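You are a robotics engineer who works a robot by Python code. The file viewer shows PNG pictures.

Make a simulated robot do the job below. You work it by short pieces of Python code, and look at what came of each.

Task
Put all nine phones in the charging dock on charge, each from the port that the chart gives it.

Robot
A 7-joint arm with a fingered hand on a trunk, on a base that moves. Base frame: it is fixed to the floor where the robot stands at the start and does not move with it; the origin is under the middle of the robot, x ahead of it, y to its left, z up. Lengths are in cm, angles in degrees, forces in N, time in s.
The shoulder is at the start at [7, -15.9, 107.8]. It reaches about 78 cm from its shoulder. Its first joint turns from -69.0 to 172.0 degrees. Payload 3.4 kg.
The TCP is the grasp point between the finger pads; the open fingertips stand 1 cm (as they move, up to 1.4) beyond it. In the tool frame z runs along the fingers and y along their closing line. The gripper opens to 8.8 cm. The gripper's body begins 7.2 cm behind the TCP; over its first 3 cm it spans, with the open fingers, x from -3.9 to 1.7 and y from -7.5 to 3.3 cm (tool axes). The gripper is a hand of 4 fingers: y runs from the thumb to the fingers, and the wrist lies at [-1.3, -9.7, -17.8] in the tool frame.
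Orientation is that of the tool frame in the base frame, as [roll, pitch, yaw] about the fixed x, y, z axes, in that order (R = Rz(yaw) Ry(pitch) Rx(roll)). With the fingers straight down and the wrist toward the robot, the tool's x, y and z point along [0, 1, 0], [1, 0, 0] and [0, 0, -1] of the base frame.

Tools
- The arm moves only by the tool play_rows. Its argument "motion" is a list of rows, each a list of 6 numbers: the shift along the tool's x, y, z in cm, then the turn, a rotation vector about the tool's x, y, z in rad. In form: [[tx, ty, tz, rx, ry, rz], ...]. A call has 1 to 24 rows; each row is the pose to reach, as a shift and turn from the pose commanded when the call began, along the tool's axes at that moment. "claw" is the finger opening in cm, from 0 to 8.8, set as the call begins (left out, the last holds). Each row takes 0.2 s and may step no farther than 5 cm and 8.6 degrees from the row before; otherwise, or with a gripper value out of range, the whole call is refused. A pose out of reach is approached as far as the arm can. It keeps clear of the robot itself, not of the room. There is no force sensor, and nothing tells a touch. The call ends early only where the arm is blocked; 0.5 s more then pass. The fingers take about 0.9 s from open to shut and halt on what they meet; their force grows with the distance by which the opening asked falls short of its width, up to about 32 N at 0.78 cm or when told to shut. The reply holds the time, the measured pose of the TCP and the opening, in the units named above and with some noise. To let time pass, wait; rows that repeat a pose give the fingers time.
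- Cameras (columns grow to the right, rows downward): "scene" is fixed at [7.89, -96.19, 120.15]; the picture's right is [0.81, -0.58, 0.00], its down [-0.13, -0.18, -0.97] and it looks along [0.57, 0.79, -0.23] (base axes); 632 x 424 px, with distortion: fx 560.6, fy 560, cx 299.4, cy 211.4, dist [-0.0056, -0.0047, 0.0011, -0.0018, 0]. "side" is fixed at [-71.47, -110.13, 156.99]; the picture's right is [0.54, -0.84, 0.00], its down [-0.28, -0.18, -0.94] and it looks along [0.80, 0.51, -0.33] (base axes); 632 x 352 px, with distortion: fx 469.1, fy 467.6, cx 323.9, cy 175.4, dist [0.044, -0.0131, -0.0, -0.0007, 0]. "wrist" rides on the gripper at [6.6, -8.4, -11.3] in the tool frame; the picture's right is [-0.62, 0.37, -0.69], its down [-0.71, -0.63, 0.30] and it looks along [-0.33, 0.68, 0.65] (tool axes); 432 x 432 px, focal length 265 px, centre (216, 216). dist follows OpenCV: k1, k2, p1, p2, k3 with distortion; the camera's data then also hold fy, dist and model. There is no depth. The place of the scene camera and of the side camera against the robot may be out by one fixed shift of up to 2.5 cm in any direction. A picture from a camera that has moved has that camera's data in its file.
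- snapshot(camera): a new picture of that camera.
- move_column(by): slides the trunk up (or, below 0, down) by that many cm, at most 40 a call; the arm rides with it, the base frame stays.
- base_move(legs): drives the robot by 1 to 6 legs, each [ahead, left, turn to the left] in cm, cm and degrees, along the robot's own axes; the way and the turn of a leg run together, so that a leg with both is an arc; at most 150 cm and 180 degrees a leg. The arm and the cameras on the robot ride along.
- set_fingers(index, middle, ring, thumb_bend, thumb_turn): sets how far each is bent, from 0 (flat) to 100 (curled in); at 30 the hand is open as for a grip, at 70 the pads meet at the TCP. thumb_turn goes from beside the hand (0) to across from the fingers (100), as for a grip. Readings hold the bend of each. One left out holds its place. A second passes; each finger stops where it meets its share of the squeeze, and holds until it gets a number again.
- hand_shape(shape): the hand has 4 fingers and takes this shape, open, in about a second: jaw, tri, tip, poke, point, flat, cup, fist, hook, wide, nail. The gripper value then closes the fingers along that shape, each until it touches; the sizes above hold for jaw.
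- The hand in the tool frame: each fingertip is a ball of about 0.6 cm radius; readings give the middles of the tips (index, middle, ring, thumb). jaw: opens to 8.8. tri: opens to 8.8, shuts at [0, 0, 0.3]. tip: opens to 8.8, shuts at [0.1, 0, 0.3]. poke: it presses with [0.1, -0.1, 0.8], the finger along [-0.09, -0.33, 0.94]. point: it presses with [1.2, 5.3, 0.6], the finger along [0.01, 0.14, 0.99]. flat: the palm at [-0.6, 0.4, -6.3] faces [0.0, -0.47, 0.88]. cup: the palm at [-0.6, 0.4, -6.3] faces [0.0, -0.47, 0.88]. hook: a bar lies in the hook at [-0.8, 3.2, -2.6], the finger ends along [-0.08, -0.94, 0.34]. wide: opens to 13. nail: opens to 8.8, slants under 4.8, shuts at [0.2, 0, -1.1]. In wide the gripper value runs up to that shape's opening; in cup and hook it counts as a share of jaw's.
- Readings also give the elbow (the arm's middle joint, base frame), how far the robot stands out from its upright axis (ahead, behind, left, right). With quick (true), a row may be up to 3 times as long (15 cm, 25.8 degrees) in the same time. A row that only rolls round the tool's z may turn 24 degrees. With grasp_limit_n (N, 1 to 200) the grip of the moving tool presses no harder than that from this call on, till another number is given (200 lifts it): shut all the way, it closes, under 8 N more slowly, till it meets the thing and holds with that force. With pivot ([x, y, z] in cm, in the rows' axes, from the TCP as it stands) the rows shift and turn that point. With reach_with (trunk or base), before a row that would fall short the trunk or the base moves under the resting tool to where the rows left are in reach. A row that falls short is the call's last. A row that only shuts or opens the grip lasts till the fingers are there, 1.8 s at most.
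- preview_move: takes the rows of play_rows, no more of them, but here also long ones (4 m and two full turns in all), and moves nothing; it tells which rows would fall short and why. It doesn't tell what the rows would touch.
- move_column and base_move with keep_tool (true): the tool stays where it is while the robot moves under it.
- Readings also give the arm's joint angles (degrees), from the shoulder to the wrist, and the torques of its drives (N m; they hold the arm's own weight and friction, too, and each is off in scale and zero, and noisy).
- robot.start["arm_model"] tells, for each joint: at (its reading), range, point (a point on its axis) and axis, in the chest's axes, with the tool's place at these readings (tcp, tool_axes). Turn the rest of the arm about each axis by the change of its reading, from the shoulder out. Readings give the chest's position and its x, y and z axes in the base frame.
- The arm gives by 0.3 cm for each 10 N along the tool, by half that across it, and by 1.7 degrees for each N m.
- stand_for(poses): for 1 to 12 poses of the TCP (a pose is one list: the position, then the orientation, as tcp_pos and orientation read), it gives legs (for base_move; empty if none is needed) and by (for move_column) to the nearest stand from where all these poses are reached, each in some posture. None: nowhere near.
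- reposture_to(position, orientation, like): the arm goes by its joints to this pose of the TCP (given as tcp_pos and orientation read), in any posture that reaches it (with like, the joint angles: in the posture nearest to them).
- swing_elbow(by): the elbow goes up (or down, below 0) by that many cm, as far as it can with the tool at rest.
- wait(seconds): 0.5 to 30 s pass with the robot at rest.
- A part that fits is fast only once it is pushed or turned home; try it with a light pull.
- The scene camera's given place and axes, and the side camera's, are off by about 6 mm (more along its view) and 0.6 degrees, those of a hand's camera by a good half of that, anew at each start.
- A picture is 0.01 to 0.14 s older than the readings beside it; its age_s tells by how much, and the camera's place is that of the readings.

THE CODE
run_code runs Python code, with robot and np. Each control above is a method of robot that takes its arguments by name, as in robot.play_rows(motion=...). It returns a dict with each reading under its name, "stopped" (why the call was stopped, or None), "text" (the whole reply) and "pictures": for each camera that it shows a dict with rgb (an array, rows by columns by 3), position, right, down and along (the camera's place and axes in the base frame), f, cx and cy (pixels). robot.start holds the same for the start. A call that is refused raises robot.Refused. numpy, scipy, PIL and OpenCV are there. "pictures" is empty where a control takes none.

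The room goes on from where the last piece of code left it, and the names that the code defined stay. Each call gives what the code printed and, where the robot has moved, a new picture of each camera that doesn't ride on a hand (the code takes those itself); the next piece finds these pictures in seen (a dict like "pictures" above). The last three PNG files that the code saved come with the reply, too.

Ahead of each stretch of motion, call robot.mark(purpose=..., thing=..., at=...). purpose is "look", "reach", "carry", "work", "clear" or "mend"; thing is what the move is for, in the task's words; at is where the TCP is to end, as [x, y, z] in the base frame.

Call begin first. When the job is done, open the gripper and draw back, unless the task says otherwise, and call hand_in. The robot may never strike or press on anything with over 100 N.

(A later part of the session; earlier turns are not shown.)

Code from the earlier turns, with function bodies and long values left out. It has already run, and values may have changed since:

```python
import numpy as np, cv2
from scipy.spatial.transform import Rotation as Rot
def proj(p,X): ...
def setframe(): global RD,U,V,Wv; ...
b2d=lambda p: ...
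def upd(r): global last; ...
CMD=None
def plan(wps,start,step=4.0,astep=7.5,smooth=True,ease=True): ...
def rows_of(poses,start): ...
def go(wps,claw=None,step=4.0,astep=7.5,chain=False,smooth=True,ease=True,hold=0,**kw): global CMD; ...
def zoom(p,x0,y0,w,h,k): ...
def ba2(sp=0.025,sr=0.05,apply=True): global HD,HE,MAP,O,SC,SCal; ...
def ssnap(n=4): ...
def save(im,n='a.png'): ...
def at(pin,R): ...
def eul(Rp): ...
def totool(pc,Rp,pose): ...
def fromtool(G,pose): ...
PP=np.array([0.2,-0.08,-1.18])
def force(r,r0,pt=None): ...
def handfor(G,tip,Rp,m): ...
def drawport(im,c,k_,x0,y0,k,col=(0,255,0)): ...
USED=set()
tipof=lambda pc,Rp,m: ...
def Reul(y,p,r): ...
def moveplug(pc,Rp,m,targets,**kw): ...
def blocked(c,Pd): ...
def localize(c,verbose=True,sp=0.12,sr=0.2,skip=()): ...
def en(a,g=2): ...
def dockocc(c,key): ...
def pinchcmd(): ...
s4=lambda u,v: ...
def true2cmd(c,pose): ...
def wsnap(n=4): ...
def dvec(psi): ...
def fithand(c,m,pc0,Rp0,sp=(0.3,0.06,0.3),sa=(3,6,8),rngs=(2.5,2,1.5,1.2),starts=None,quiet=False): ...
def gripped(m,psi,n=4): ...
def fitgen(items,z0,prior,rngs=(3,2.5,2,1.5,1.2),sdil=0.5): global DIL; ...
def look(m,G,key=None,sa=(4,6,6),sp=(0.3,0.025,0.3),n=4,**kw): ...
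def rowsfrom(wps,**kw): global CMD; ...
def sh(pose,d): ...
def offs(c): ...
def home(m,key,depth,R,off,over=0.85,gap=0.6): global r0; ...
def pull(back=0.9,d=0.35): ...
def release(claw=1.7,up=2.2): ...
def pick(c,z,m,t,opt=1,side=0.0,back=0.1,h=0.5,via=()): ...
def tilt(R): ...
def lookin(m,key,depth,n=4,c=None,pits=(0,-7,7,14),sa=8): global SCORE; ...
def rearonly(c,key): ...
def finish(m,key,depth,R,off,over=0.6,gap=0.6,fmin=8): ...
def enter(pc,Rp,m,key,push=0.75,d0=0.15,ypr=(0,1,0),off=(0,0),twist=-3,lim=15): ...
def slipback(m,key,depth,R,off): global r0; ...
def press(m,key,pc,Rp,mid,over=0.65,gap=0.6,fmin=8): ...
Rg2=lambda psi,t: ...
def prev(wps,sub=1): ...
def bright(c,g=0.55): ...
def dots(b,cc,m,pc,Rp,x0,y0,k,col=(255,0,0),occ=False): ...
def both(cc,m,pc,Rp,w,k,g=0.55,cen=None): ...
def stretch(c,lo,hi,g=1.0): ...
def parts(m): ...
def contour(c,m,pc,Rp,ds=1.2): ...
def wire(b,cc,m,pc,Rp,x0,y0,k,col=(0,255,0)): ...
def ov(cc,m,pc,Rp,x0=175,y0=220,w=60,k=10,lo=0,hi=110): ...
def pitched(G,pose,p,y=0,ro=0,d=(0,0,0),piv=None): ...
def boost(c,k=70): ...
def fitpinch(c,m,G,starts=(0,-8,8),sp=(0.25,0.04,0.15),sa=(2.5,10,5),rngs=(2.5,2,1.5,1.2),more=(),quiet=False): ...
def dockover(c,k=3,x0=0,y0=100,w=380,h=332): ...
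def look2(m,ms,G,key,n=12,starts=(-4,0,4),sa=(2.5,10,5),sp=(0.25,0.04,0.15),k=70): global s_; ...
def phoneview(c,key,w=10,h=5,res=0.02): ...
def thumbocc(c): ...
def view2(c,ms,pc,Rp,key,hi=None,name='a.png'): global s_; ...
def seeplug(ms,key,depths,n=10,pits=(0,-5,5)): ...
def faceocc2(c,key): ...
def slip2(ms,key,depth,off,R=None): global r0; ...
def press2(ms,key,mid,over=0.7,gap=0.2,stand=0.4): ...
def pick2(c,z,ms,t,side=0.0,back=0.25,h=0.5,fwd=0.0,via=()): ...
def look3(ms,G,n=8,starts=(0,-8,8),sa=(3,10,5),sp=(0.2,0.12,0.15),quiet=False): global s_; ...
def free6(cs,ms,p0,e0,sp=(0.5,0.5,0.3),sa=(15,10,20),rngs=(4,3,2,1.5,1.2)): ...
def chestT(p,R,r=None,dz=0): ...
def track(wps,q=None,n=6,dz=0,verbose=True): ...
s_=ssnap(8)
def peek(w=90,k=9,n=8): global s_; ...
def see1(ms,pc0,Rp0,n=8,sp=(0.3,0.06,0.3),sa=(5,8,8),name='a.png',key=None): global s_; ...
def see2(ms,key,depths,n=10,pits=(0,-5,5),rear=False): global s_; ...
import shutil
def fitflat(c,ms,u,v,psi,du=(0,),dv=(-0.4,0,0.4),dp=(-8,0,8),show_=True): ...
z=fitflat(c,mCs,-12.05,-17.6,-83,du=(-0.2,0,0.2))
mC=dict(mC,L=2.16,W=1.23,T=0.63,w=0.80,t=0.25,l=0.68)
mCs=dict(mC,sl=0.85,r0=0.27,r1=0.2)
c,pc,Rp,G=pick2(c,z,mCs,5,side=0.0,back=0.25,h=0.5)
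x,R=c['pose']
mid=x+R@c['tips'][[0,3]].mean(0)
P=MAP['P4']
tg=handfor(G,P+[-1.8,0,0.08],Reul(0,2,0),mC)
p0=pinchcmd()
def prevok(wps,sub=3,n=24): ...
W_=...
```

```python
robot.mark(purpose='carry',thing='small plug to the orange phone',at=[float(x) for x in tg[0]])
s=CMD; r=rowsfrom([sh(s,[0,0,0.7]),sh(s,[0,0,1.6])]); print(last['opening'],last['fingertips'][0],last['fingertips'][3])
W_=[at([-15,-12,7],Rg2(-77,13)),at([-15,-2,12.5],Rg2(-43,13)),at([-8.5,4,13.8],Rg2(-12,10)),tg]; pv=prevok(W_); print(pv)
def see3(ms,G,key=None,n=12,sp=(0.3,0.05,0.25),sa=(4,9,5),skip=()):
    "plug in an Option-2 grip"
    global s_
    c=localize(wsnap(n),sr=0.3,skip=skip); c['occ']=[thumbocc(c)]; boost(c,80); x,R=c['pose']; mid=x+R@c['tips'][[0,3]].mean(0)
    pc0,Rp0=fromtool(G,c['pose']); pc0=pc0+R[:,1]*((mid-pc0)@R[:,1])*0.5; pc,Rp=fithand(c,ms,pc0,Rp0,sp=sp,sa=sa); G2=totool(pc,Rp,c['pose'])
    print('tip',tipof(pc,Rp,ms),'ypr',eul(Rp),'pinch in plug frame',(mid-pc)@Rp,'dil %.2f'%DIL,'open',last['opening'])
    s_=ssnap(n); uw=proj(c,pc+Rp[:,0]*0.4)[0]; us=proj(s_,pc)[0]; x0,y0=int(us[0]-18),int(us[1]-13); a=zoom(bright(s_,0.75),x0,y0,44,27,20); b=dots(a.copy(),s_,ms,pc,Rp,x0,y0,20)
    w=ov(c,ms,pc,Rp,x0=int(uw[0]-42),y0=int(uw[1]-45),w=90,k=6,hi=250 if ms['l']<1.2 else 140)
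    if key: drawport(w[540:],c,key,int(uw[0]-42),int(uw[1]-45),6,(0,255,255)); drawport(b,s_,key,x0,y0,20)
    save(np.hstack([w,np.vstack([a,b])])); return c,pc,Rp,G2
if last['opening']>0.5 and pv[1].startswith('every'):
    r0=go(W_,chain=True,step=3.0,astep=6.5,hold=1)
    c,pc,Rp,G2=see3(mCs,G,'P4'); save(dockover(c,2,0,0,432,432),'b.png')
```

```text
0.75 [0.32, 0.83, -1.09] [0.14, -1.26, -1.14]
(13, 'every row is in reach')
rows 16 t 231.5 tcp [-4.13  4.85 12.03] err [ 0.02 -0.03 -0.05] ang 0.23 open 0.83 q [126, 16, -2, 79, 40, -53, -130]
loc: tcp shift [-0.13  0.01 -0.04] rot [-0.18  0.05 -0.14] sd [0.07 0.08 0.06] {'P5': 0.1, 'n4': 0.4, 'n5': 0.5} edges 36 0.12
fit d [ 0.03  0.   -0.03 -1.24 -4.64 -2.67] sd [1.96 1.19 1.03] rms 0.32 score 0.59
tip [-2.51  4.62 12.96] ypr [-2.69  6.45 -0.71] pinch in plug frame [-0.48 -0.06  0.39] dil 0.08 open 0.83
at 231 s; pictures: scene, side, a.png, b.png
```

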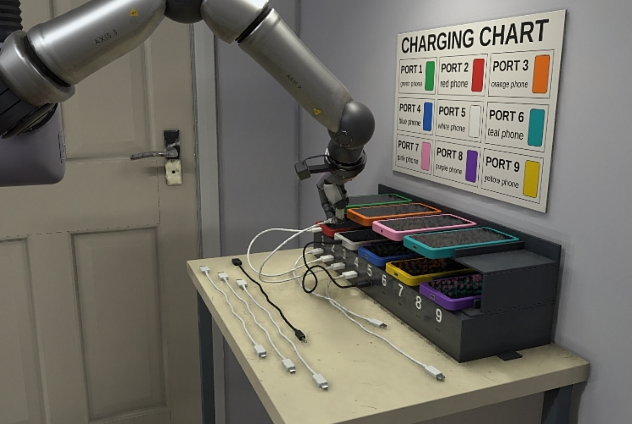

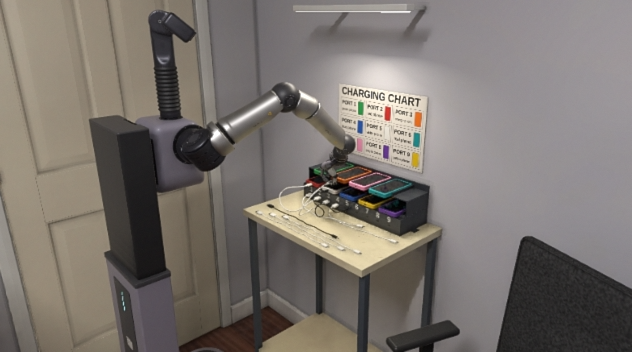

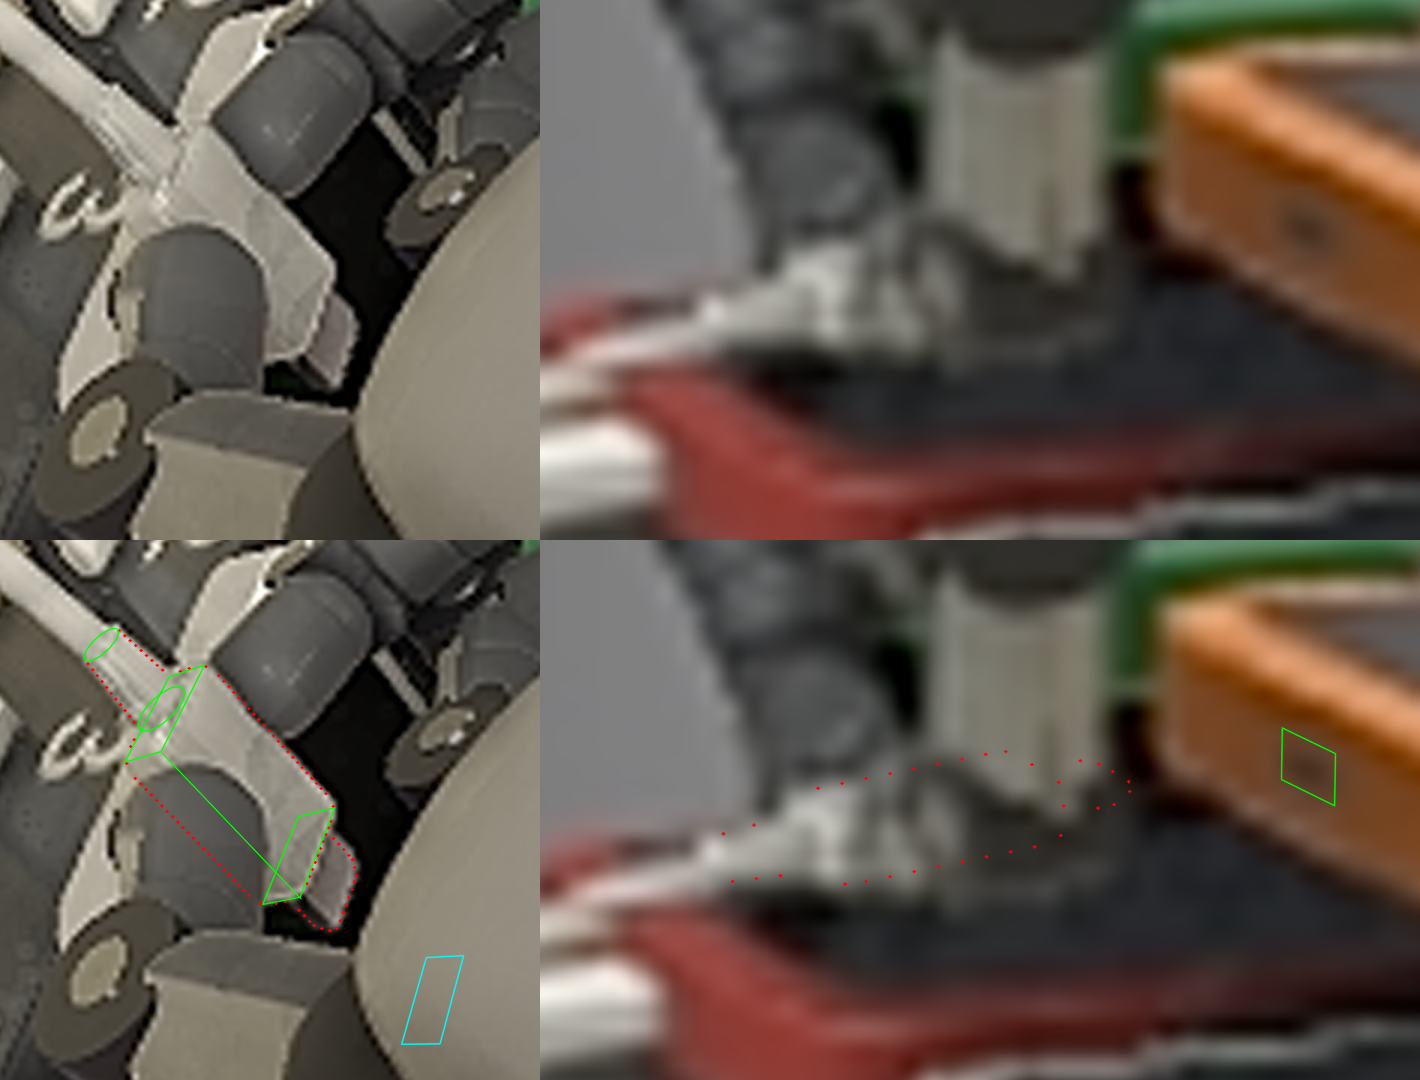

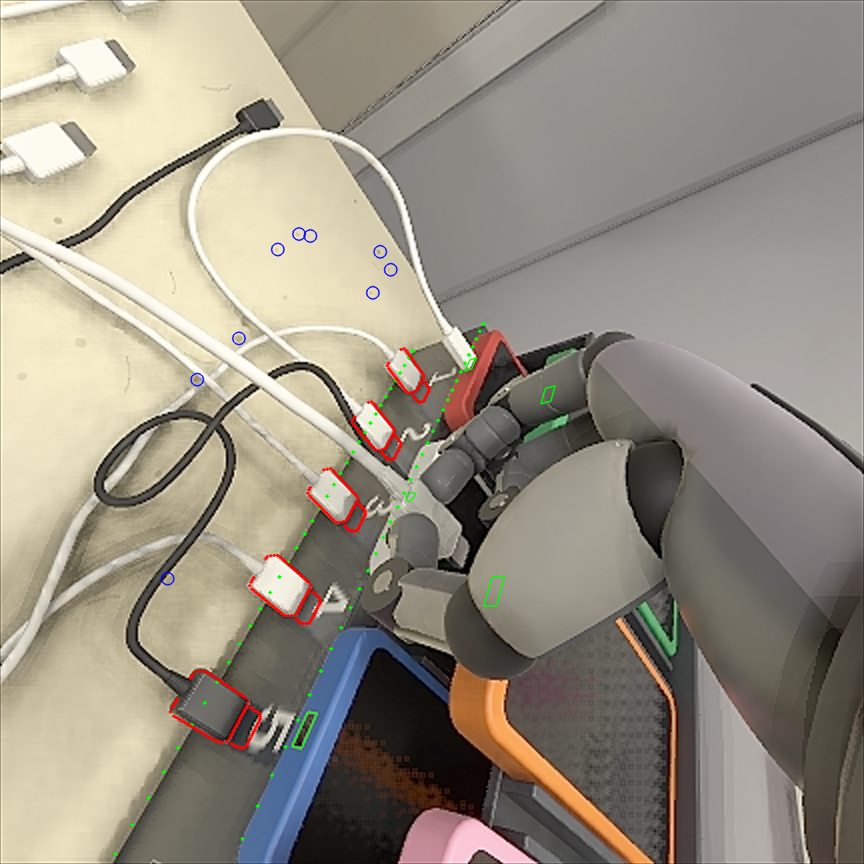

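```python
G=G2
robot.mark(purpose='work',thing='small plug into the orange phone',at=[float(x) for x in handfor(G,P+[0.68,0,0],Reul(0,0,0),mC)[0]])
r0=moveplug(pc,Rp,mC,[(P+[-0.3,0,0.0],Reul(0,1,0))],step=0.5,astep=3,hold=1)
c,pc,Rp,G2=see3(mCs,G,'P4',n=16,sp=(0.2,0.04,0.15),sa=(3,5,4),skip=('P4',))
```

```text
rows 5 t 233.0 tcp [-2.68  4.99 12.17] err [-0.04  0.02  0.04] ang 0.40 open 0.77 q [119, 14, -2, 66, 37, -64, -123]
loc: tcp shift [-0.05 -0.03 -0.06] rot [-0.21 -0.08 -0.15] sd [0.07 0.07 0.06] {'P5': 0.2, 'n4': 0.5, 'n5': 0.7} edges 38 0.11
fit d [-0.02  0.   -0.02  0.5  -2.52 -0.98] sd [1.61 1.08 0.96] rms 0.29 score 0.63
tip [-0.91  4.73 12.96] ypr [-1.29  3.55  0.51] pinch in plug frame [-0.4  -0.03  0.38] dil 0.01 open 0.77
at 233 s; pictures: scene, side, a.png
```

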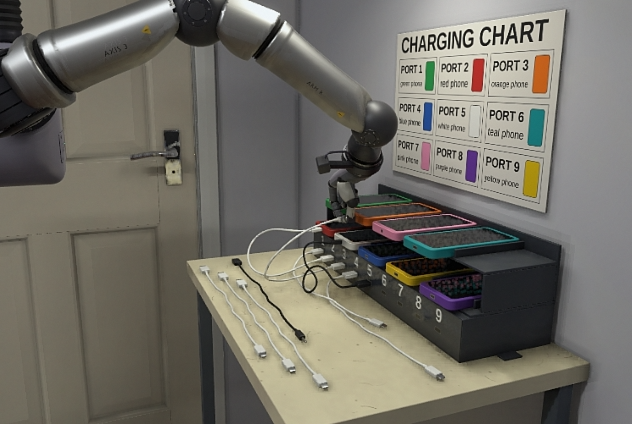

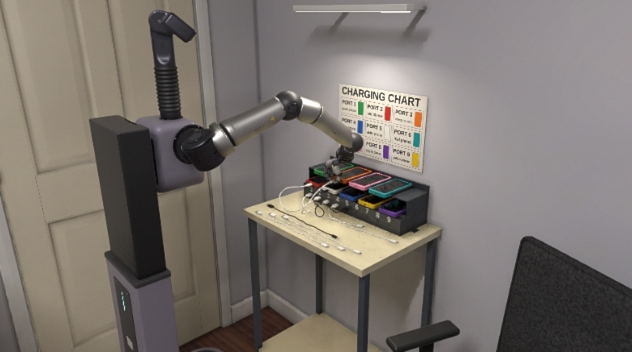

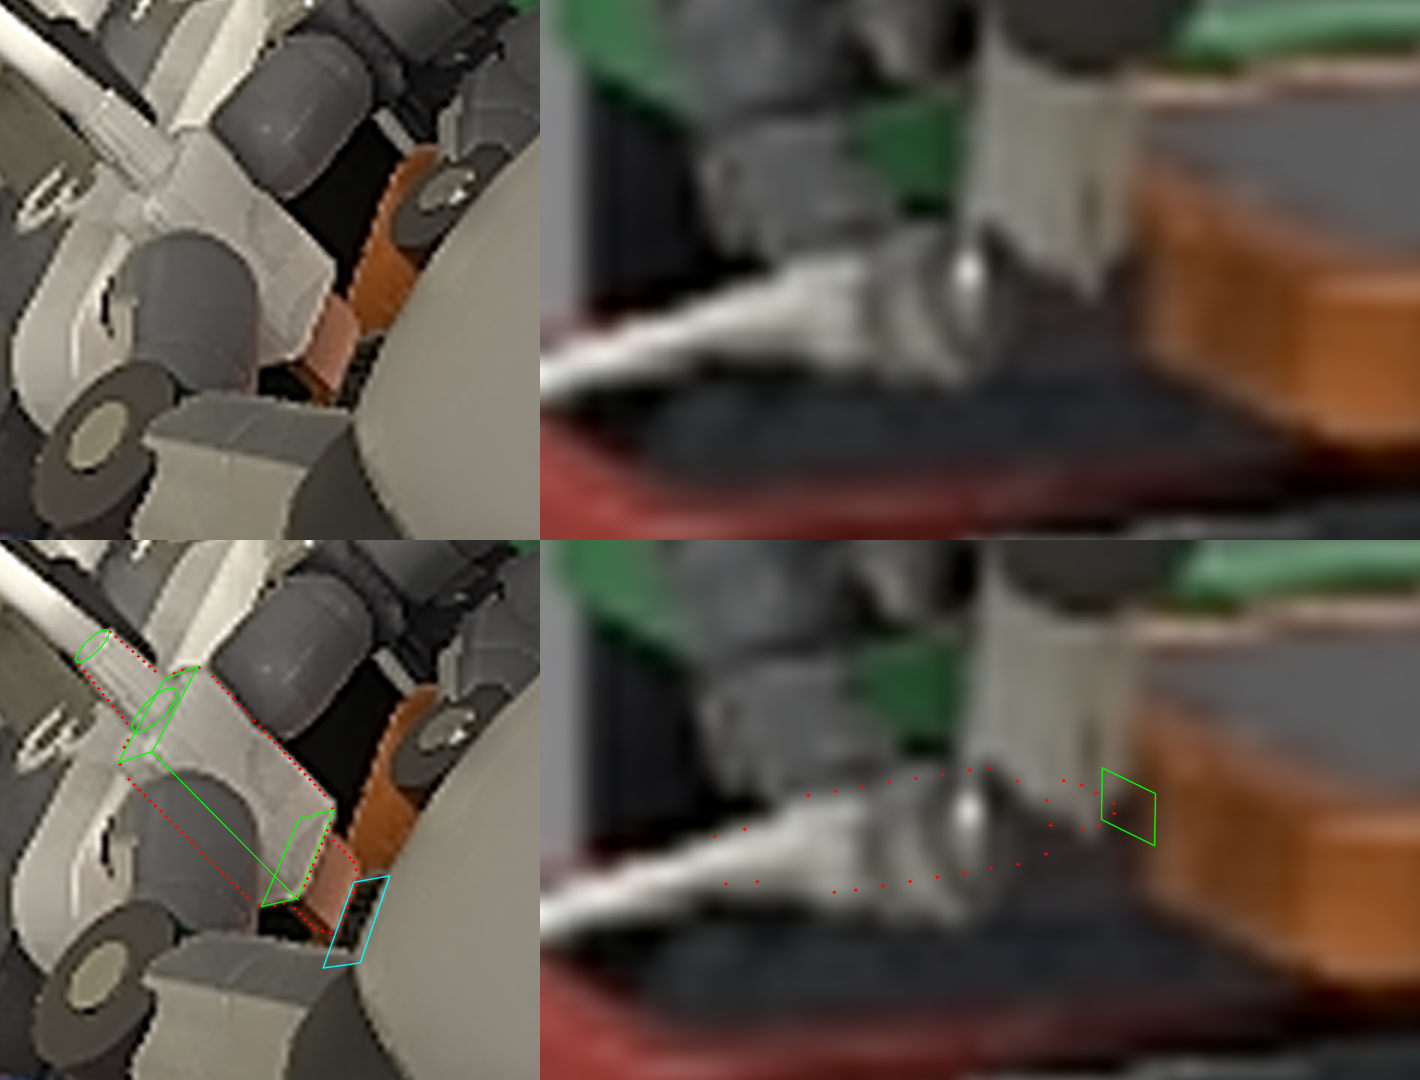

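```python
G=G2; OFF=offs(c); print(OFF)
ok=enter(pc,Rp,mC,'P4',push=0.85,d0=0.18,ypr=(0,1.5,0),off=(0,0.0),twist=2.5,lim=12)
def see4(ms,key,depths,n=10,pits=(0,-5,5)):
    global s_
    c=localize(wsnap(n),sr=0.3,skip=(key,)); c['occ']=[thumbocc(c)]; boost(c,80); c=faceocc2(c,key)
    c,pc,Rp,G=lookin(ms,key,depths,c=c,pits=pits); x,R=c['pose']; tp=b2d(x+c['tips'][[0,3]]@R.T); print('tips',tp.round(2).tolist(),'open',last['opening'])
    s_=ssnap(n); uw=proj(c,pc+Rp[:,0]*0.4)[0]; us=proj(s_,pc)[0]; x0,y0=int(us[0]-18),int(us[1]-13); a=zoom(bright(s_,0.75),x0,y0,44,27,20); b=dots(a.copy(),s_,ms,pc,Rp,x0,y0,20)
    w=ov(c,ms,pc,Rp,x0=int(uw[0]-42),y0=int(uw[1]-45),w=90,k=6,hi=250 if ms['l']<1.2 else 140); drawport(w[540:],c,key,int(uw[0]-42),int(uw[1]-45),6,(0,255,255)); drawport(b,s_,key,x0,y0,20)
    save(np.hstack([w,np.vstack([a,b])])); return c,pc,Rp,tp.mean(0)
c,pc,Rp,mid=see4(mCs,'P4',[0.1,0.35,0.65])
```

```text
[0.09 0.02 0.03]
rows 1 t 233.9 tcp [-2.27  4.96 12.17] err [-0.07 -0.02  0.07] ang 0.42 open 0.82 q [116, 13, -2, 60, 36, -69, -120]
mouth F [-1.56 -0.17  0.23]
rows 6 t 235.2 tcp [-1.91  4.93 12.08] err [-0.56 -0.06 -0.02] ang 0.34 open 0.73 q [113, 12, -1, 54, 35, -72, -120]
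F [-8.65  0.55  1.46]
loc: tcp shift [0.05 0.03 0.06] rot [-0.26 -0.26  0.  ] sd [0.05 0.07 0.05] {'P5': 0.2, 'n4': 0.5, 'n5': 0.7, 'T12': 0.3} edges 39 0.15
depth 0.38 tip [-0.24  4.78 12.86] ypr [-1.85 -1.36 -3.97] rear [-3.07  4.87 12.93] score 0.55
tips [[-2.26, 5.71, 13.32], [-2.16, 3.81, 13.34]] open 0.73
at 235 s; pictures: scene, side, a.png
```

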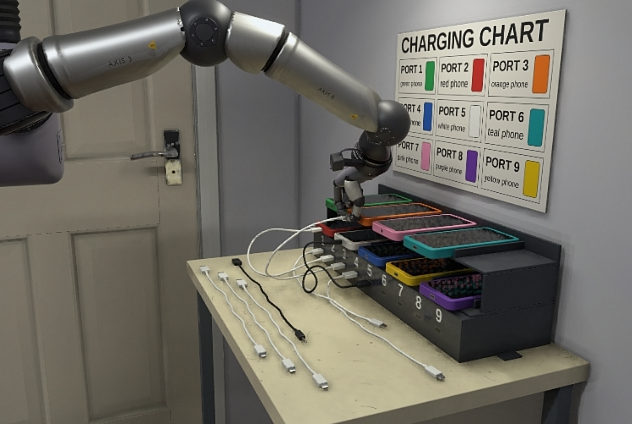

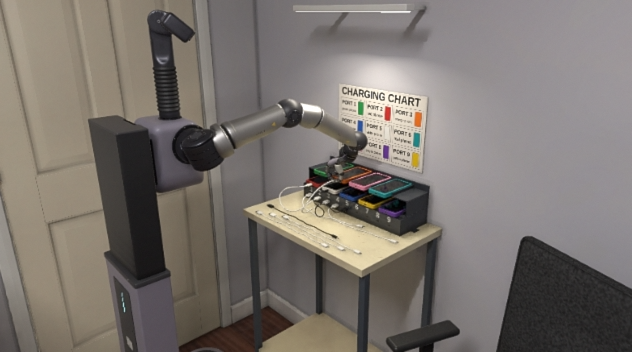

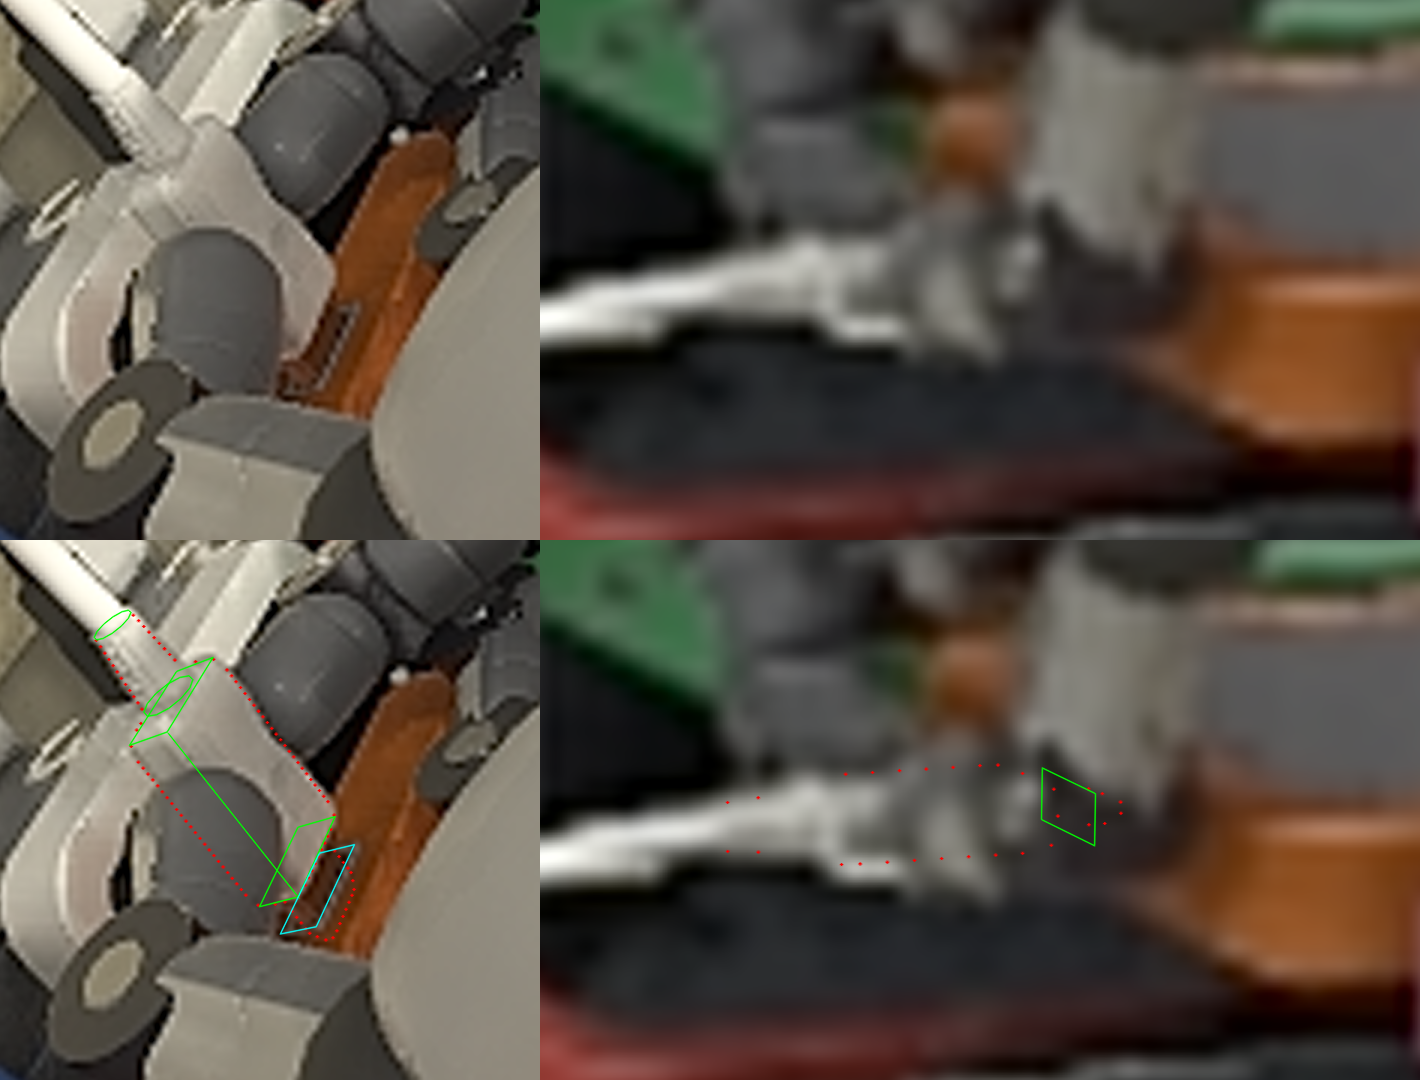

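```python
R=Rot.from_euler('z',1.5,degrees=True).as_matrix()@CMD[1]; p0=pinchcmd()
r=go([at(p0+[0.15,-0.02,-0.05],R),at(p0+[0.7,-0.02,-0.07],R)],step=0.2,astep=2,hold=1,ease=False,chain=True,claw=0,grasp_limit_n=15); print('F',force(r,r0,PP))
c,pc,Rp,mid=see4(mCs,'P4',[0.35,0.5,0.65])
```

```text
rows 5 t 236.6 tcp [-1.2   4.92 12.14] err [-0.54 -0.06  0.11] ang 0.38 open 0.7 q [110, 12, -1, 48, 34, -76, -120]
F (array([-12.68,   1.91,   0.73]), np.float64(1.5810519903354994))
loc: tcp shift [-0.11  0.03  0.01] rot [-0.36 -0.15 -0.06] sd [0.05 0.06 0.05] {'P5': 0.2, 'n4': 0.4, 'n5': 0.6, 'T12': 0.1} edges 39 0.20
depth 0.39 tip [-0.22  4.73 12.83] ypr [-5.   -2.11 -2.63] rear [-3.05  4.98 12.94] score 0.55
tips [[-1.73, 5.68, 13.33], [-1.65, 3.85, 13.27]] open 0.7
at 237 s; pictures: scene, side, a.png
```

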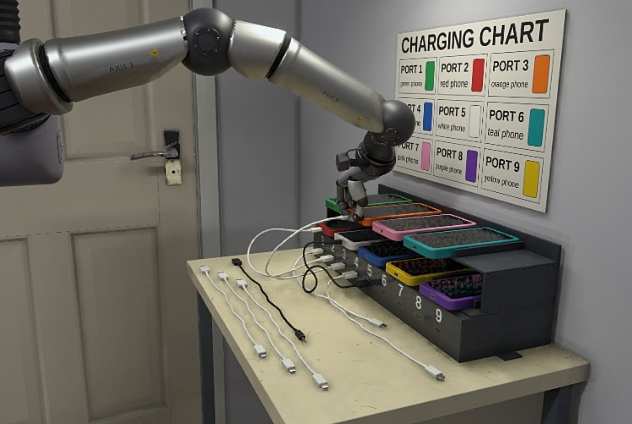

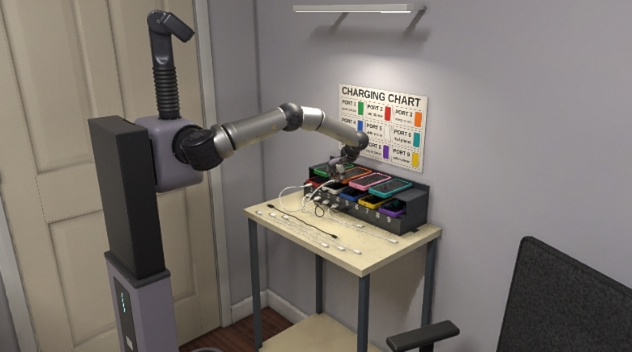

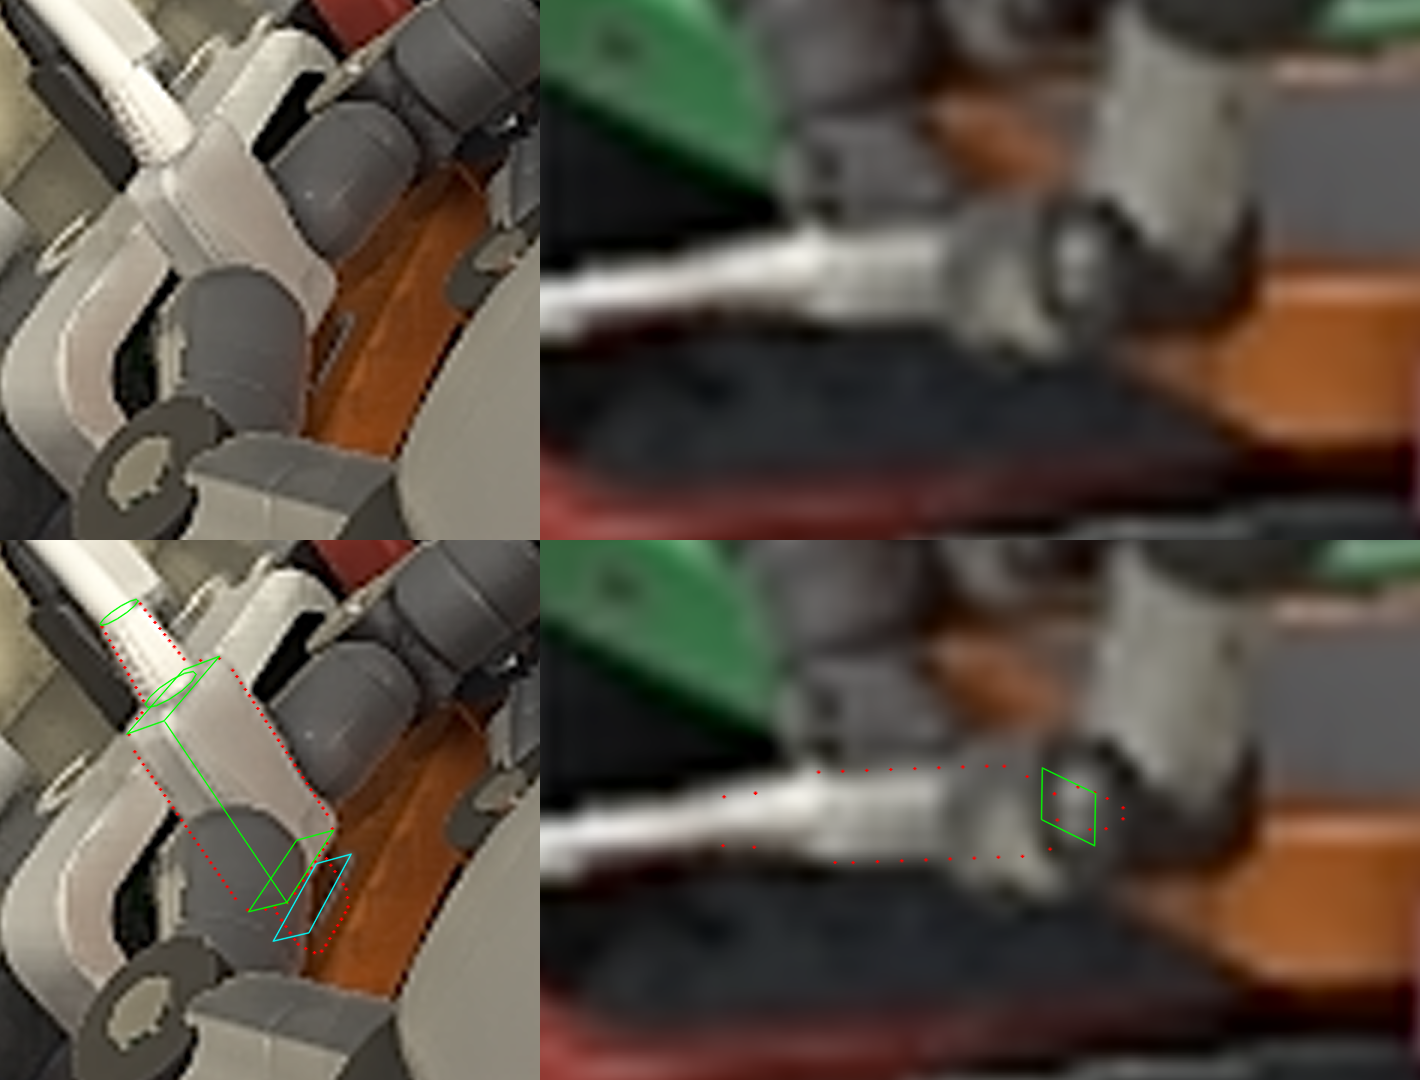

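```python
R=Rot.from_euler('z',2,degrees=True).as_matrix()@CMD[1]; p0=pinchcmd()
r=go([at(p0+[0.0,-0.2,-0.12],R),at(p0+[0.25,-0.2,-0.12],R)],step=0.13,astep=1.5,hold=1,ease=False,chain=True); print('F',force(r,r0,PP))
c,pc,Rp,mid=see4(mCs,'P4',[0.35,0.5,0.65])
```

```text
rows 6 t 238.1 tcp [-1.15  4.77 12.23] err [-0.75 -0.02  0.32] ang 0.55 open 0.62 q [108, 12, 0, 45, 34, -78, -120]
F (array([-16.31,   3.15,   1.31]), np.float64(1.6477185408476958))
loc: tcp shift [-0.14  0.07 -0.05] rot [-0.54 -0.2   0.1 ] sd [0.06 0.07 0.06] {'P5': 0.3, 'n4': 0.4, 'n5': 0.7, 'T12': 0.1} edges 40 0.30
depth 0.38 tip [-0.23  4.72 12.83] ypr [-4.28  0.02 -3.77] rear [-3.07  4.93 12.83] score 0.54
tips [[-1.69, 5.57, 13.17], [-1.61, 3.72, 13.31]] open 0.62
at 238 s; pictures: scene, side, a.png
```

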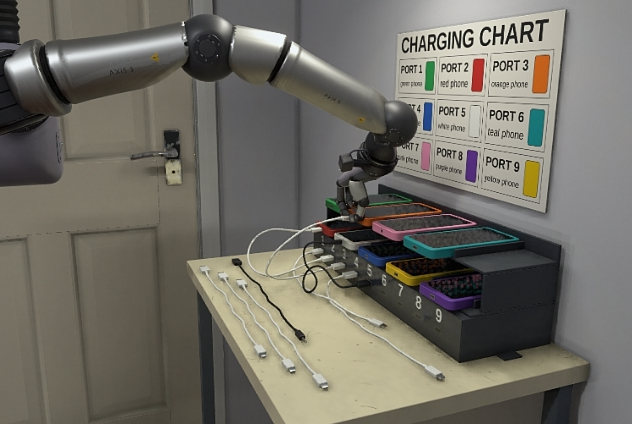

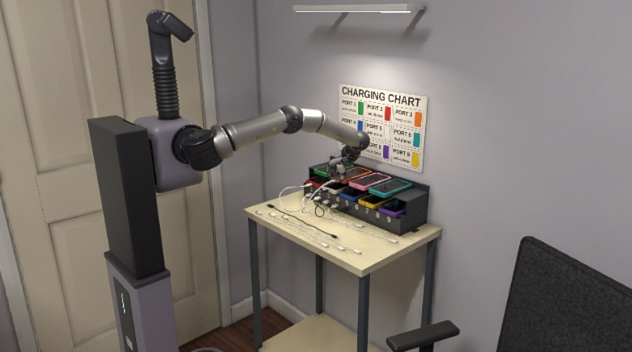

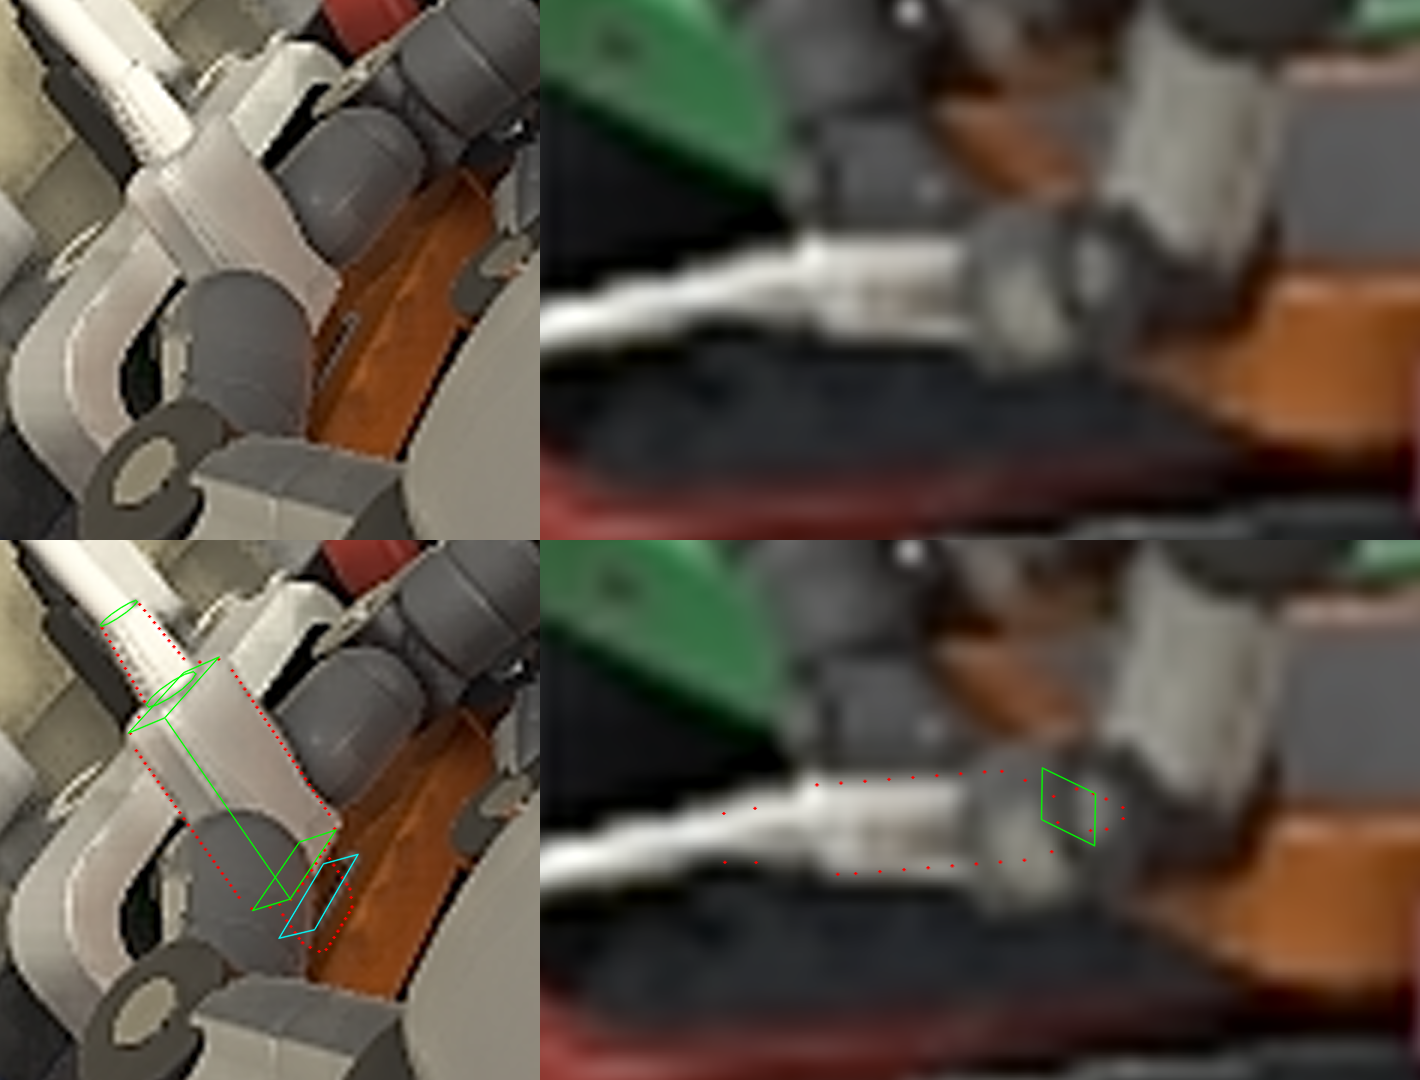

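```python
print(eul(CMD[1]@np.diag([-1,1,-1])))
p=pinchcmd(); print(p); rear=P[0]+0.38-0.68-mC['L']; tgp=np.array([rear-0.8,P[1],P[2]+0.0])+OFF; R=Rg2(0.5,16)
s=CMD; rowsfrom([sh(s,[-0.4,0.05,0.05]),sh(s,[-0.7,0.1,0.1])])
r0=go([at(pinchcmd()+[-0.25,0.03,0],CMD[1]),at(tgp,R)],claw=mC['W']+0.55,step=0.6,astep=4,chain=True,hold=1)
c,pc,Rp,mid=see4(mCs,'P4',[0.2,0.38],pits=(0,6,12))
```

```text
[5.62 1.22 0.82]
[-0.62  4.67 13.08]
rows 6 t 240.6 tcp [-3.34  4.84 11.84] err [-0.08 -0.05  0.03] ang 0.40 open 1.73 q [127, 18, 0, 81, 39, -49, -139]
loc: tcp shift [-0.15  0.03 -0.01] rot [-0.21 -0.01  0.01] sd [0.06 0.08 0.05] {'P5': 0.2, 'n3': 0.6, 'n4': 0.2, 'n5': 0.5} edges 42 0.24
depth 0.20 tip [-0.41  4.78 12.88] ypr [ 0.99  5.61 -0.83] rear [-3.24  4.73 12.6 ] score 0.74
tips [[-3.95, 6.44, 12.69], [-4.05, 3.27, 12.82]] open 1.73
at 241 s; pictures: scene, side, a.png
```

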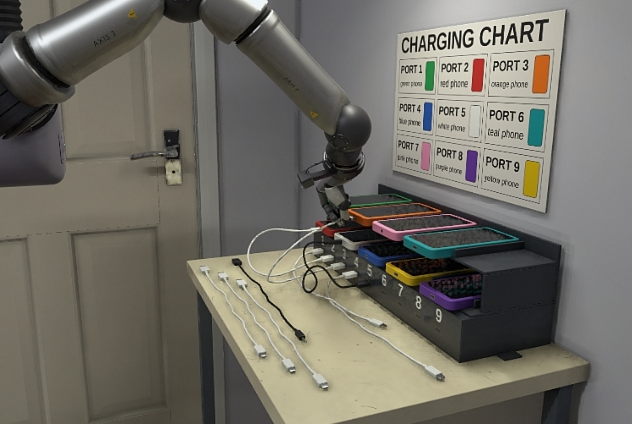

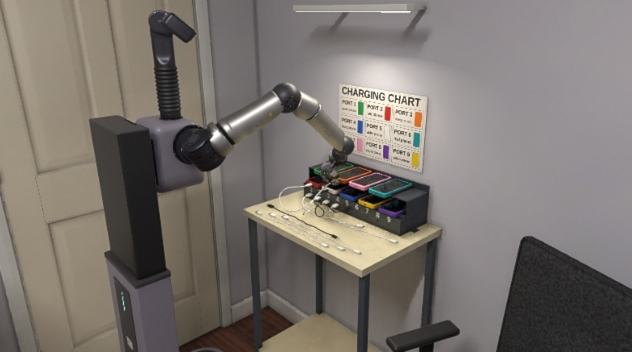

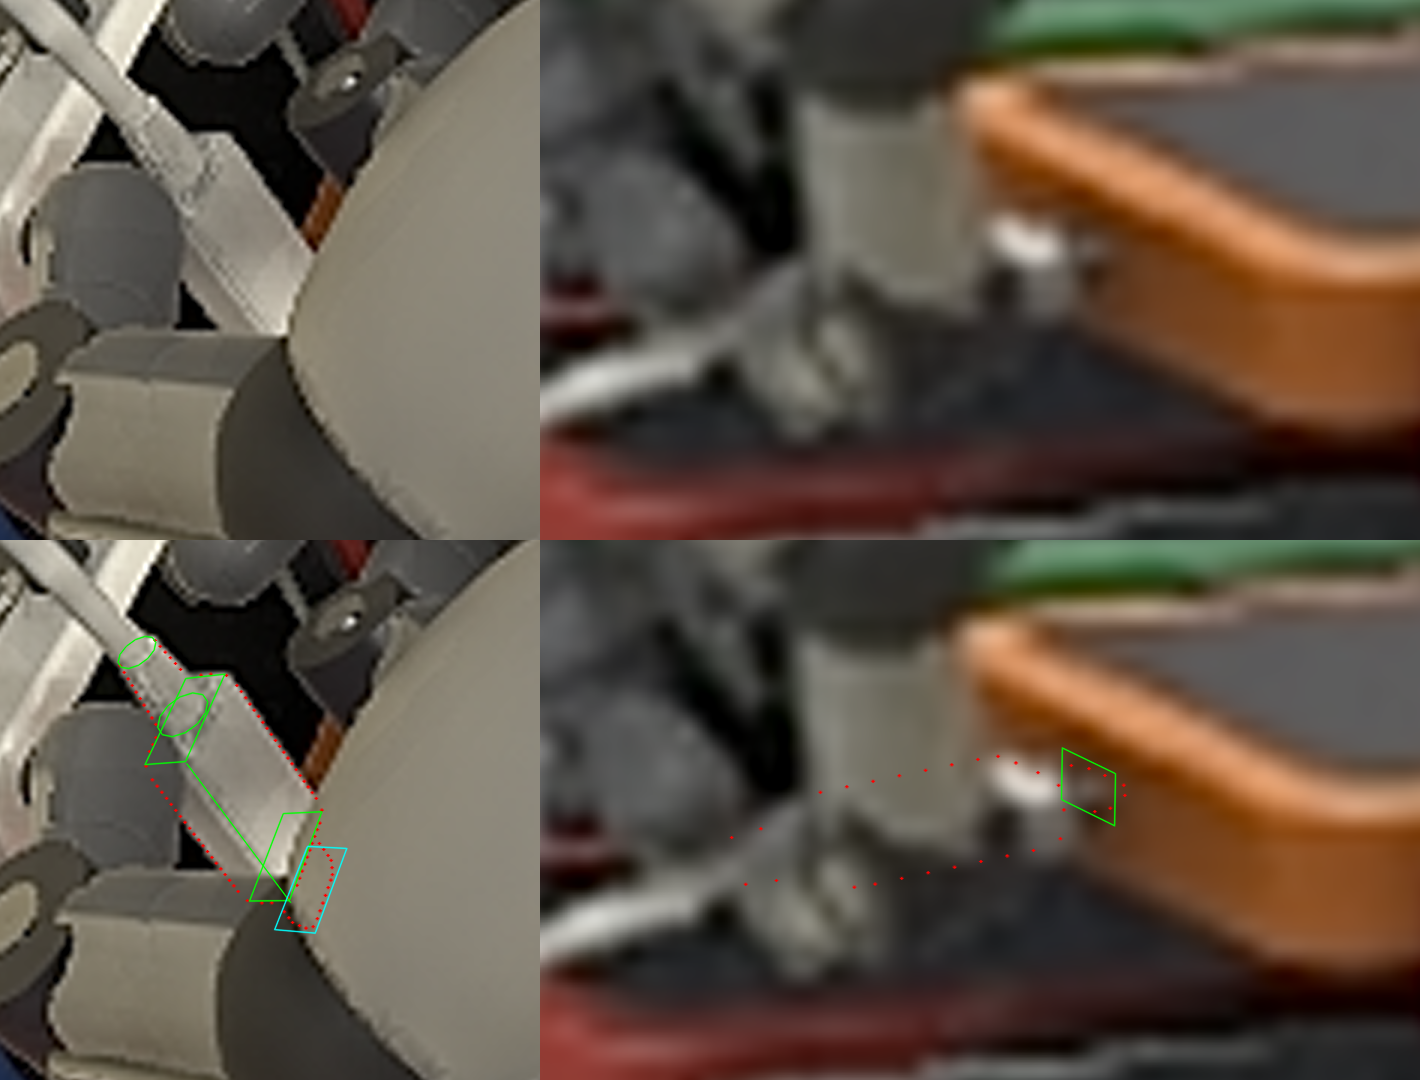

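```python
def press3(ms,key,pc,Rp,mid,over=0.7,gap=0.3,stand=0.55,see=None):
    P=MAP[key]; rear=b2d(pc-Rp[:,0]*(ms['L']/2+0.45)); s=CMD
    d0=np.array([0,np.clip(rear[1]-mid[1],-0.3,0.3),np.clip(rear[2]-mid[2],-0.7,0.3)]); d1=np.array([P[0]-ms['L']-stand+over-mid[0],P[1]-mid[1],P[2]-0.03-mid[2]]); n=int(np.ceil(d1[0]/0.25))
    r=rowsfrom([sh(s,d0)]*3+[sh(s,[d1[0]*(i+1)/n,*(d0[1:]+(d1[1:]-d0[1:])*min(1,(i+1)/n*2.5))]) for i in range(n)]+[sh(s,d1)],claw=gap,grasp_limit_n=25); F,_=force(r,r0,PP); print('pressed F',F,'open',r['opening'])
    c,pc,Rp,mid=see(ms,key,[ms['l']-0.3,ms['l']-0.03]); print('tips behind home shoulders by %.2f'%(P[0]-ms['L']-mid[0])); return c,pc,Rp,mid
c,pc,Rp,mid=press3(mCs,'P4',pc,Rp,mid,see=see4)
```

```text
pressed F [-12.79   2.09   0.16] open 0.35
loc: tcp shift [-0.1   0.02  0.01] rot [-0.16 -0.09  0.02] sd [0.06 0.07 0.05] {'P5': 0.2, 'n3': 0.4, 'n4': 0.4, 'n5': 0.6} edges 49 0.42
depth 0.82 tip [ 0.21  4.81 12.88] ypr [1.27 0.24 0.38] rear [-2.63  4.75 12.87] score 0.64
tips [[-3.16, 5.34, 12.86], [-3.27, 3.96, 12.93]] open 0.35
tips behind home shoulders by 0.44
at 243 s; pictures: scene, side, a.png
```

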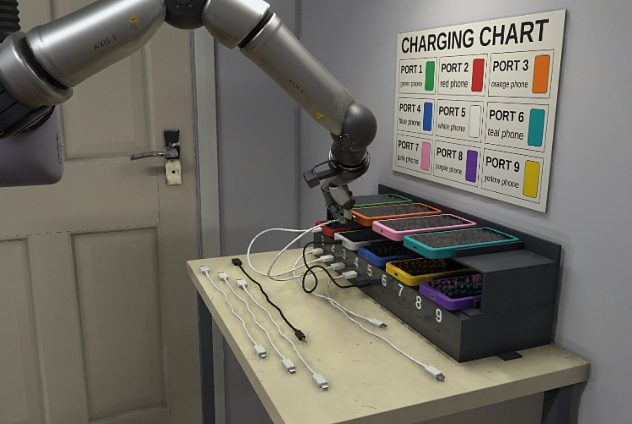

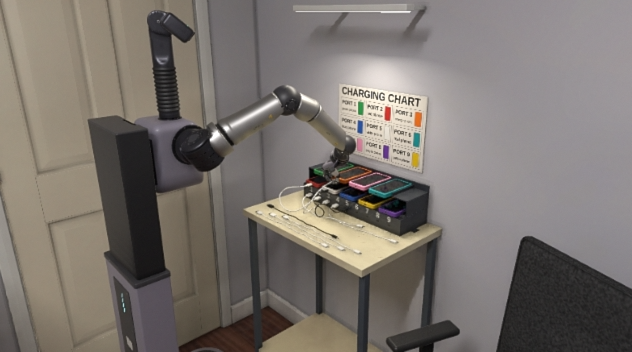

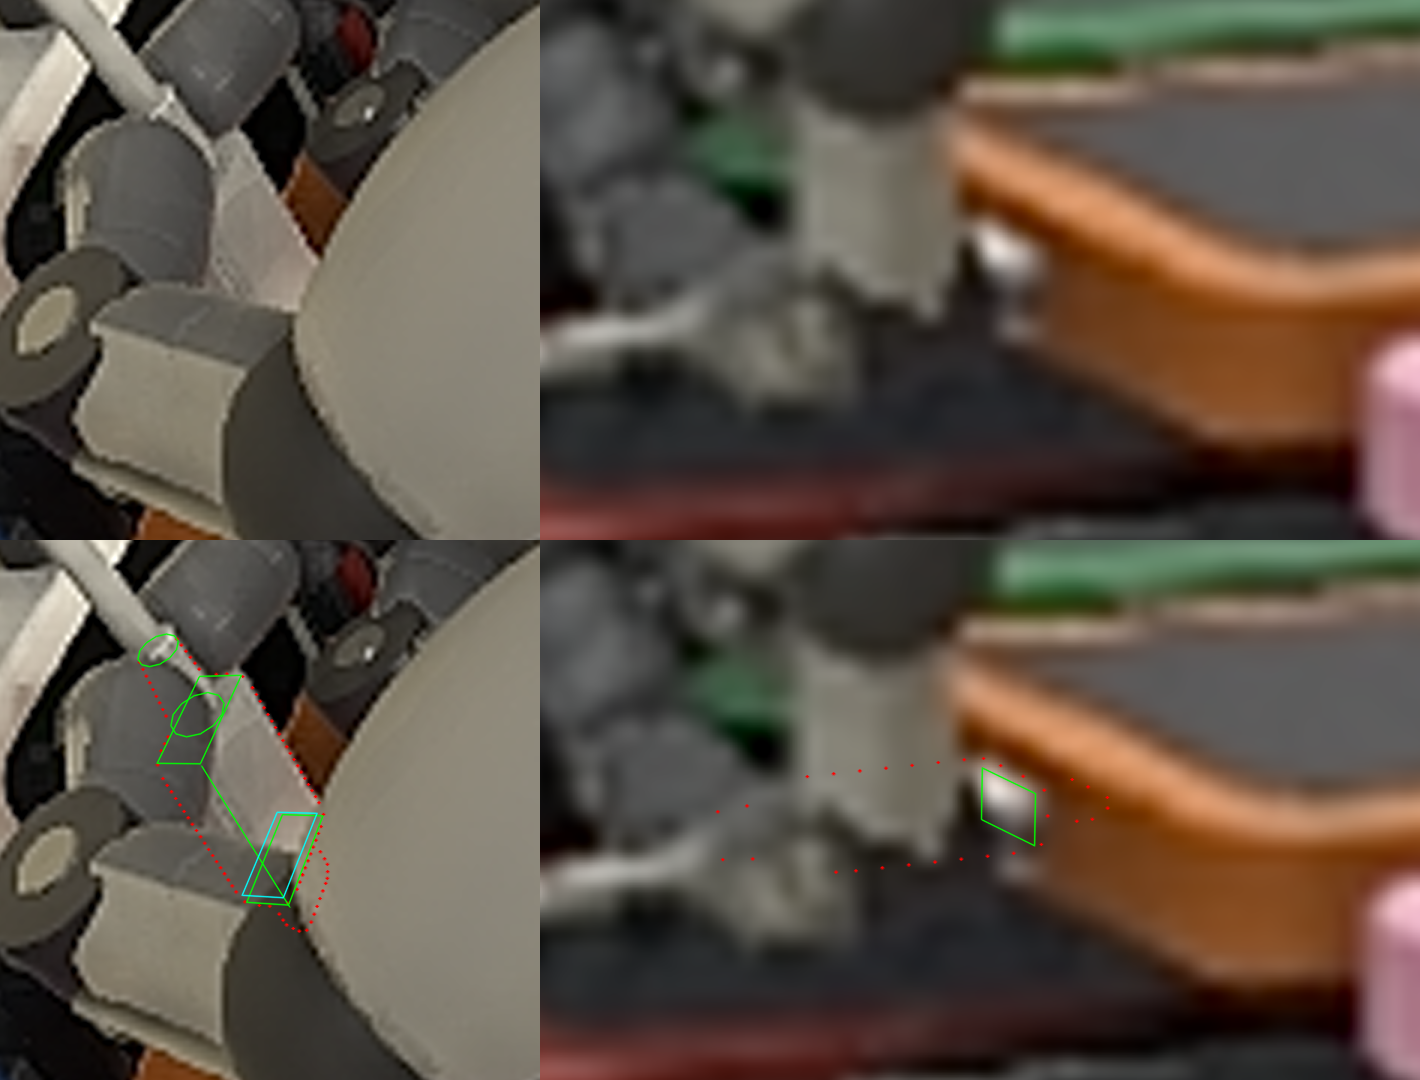

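```python
r=pull(0.8,0.3)
c,pc,Rp,mid=see4(mCs,'P4',[0.45,0.7]); shutil.copy('a.png','b.png')
if tipof(pc,Rp,mC)[0]-P[0]>0.5:
    USED.add('P4'); robot.mark(purpose='clear',thing='small plug in the orange phone',at=[float(x) for x in CMD[0]+RD@np.array([-0.5,0,2.2])])
    release(claw=2.1); c,pc,Rp,mid=see4(mCs,'P4',[0.45,0.7]); save(zoom(c,0,0,432,432,2),'c.png')
```

```text
pull F [0.73 0.64 0.31] open 0.16
loc: tcp shift [-0.1  -0.06  0.08] rot [-0.19 -0.02 -0.08] sd [0.05 0.06 0.05] {'P5': 0.5, 'D6': 0.2, 'n3': 0.3, 'n4': 0.3, 'n5': 0.3} edges 46 0.44
depth 0.30 tip [-0.31  4.83 12.83] ypr [ 5.03 -1.78 -0.16] rear [-3.14  4.58 12.92] score 0.67
tips [[-3.69, 5.22, 12.87], [-3.62, 3.77, 13.01]] open 0.16
at 245 s; pictures: scene, side, a.png, b.png
```

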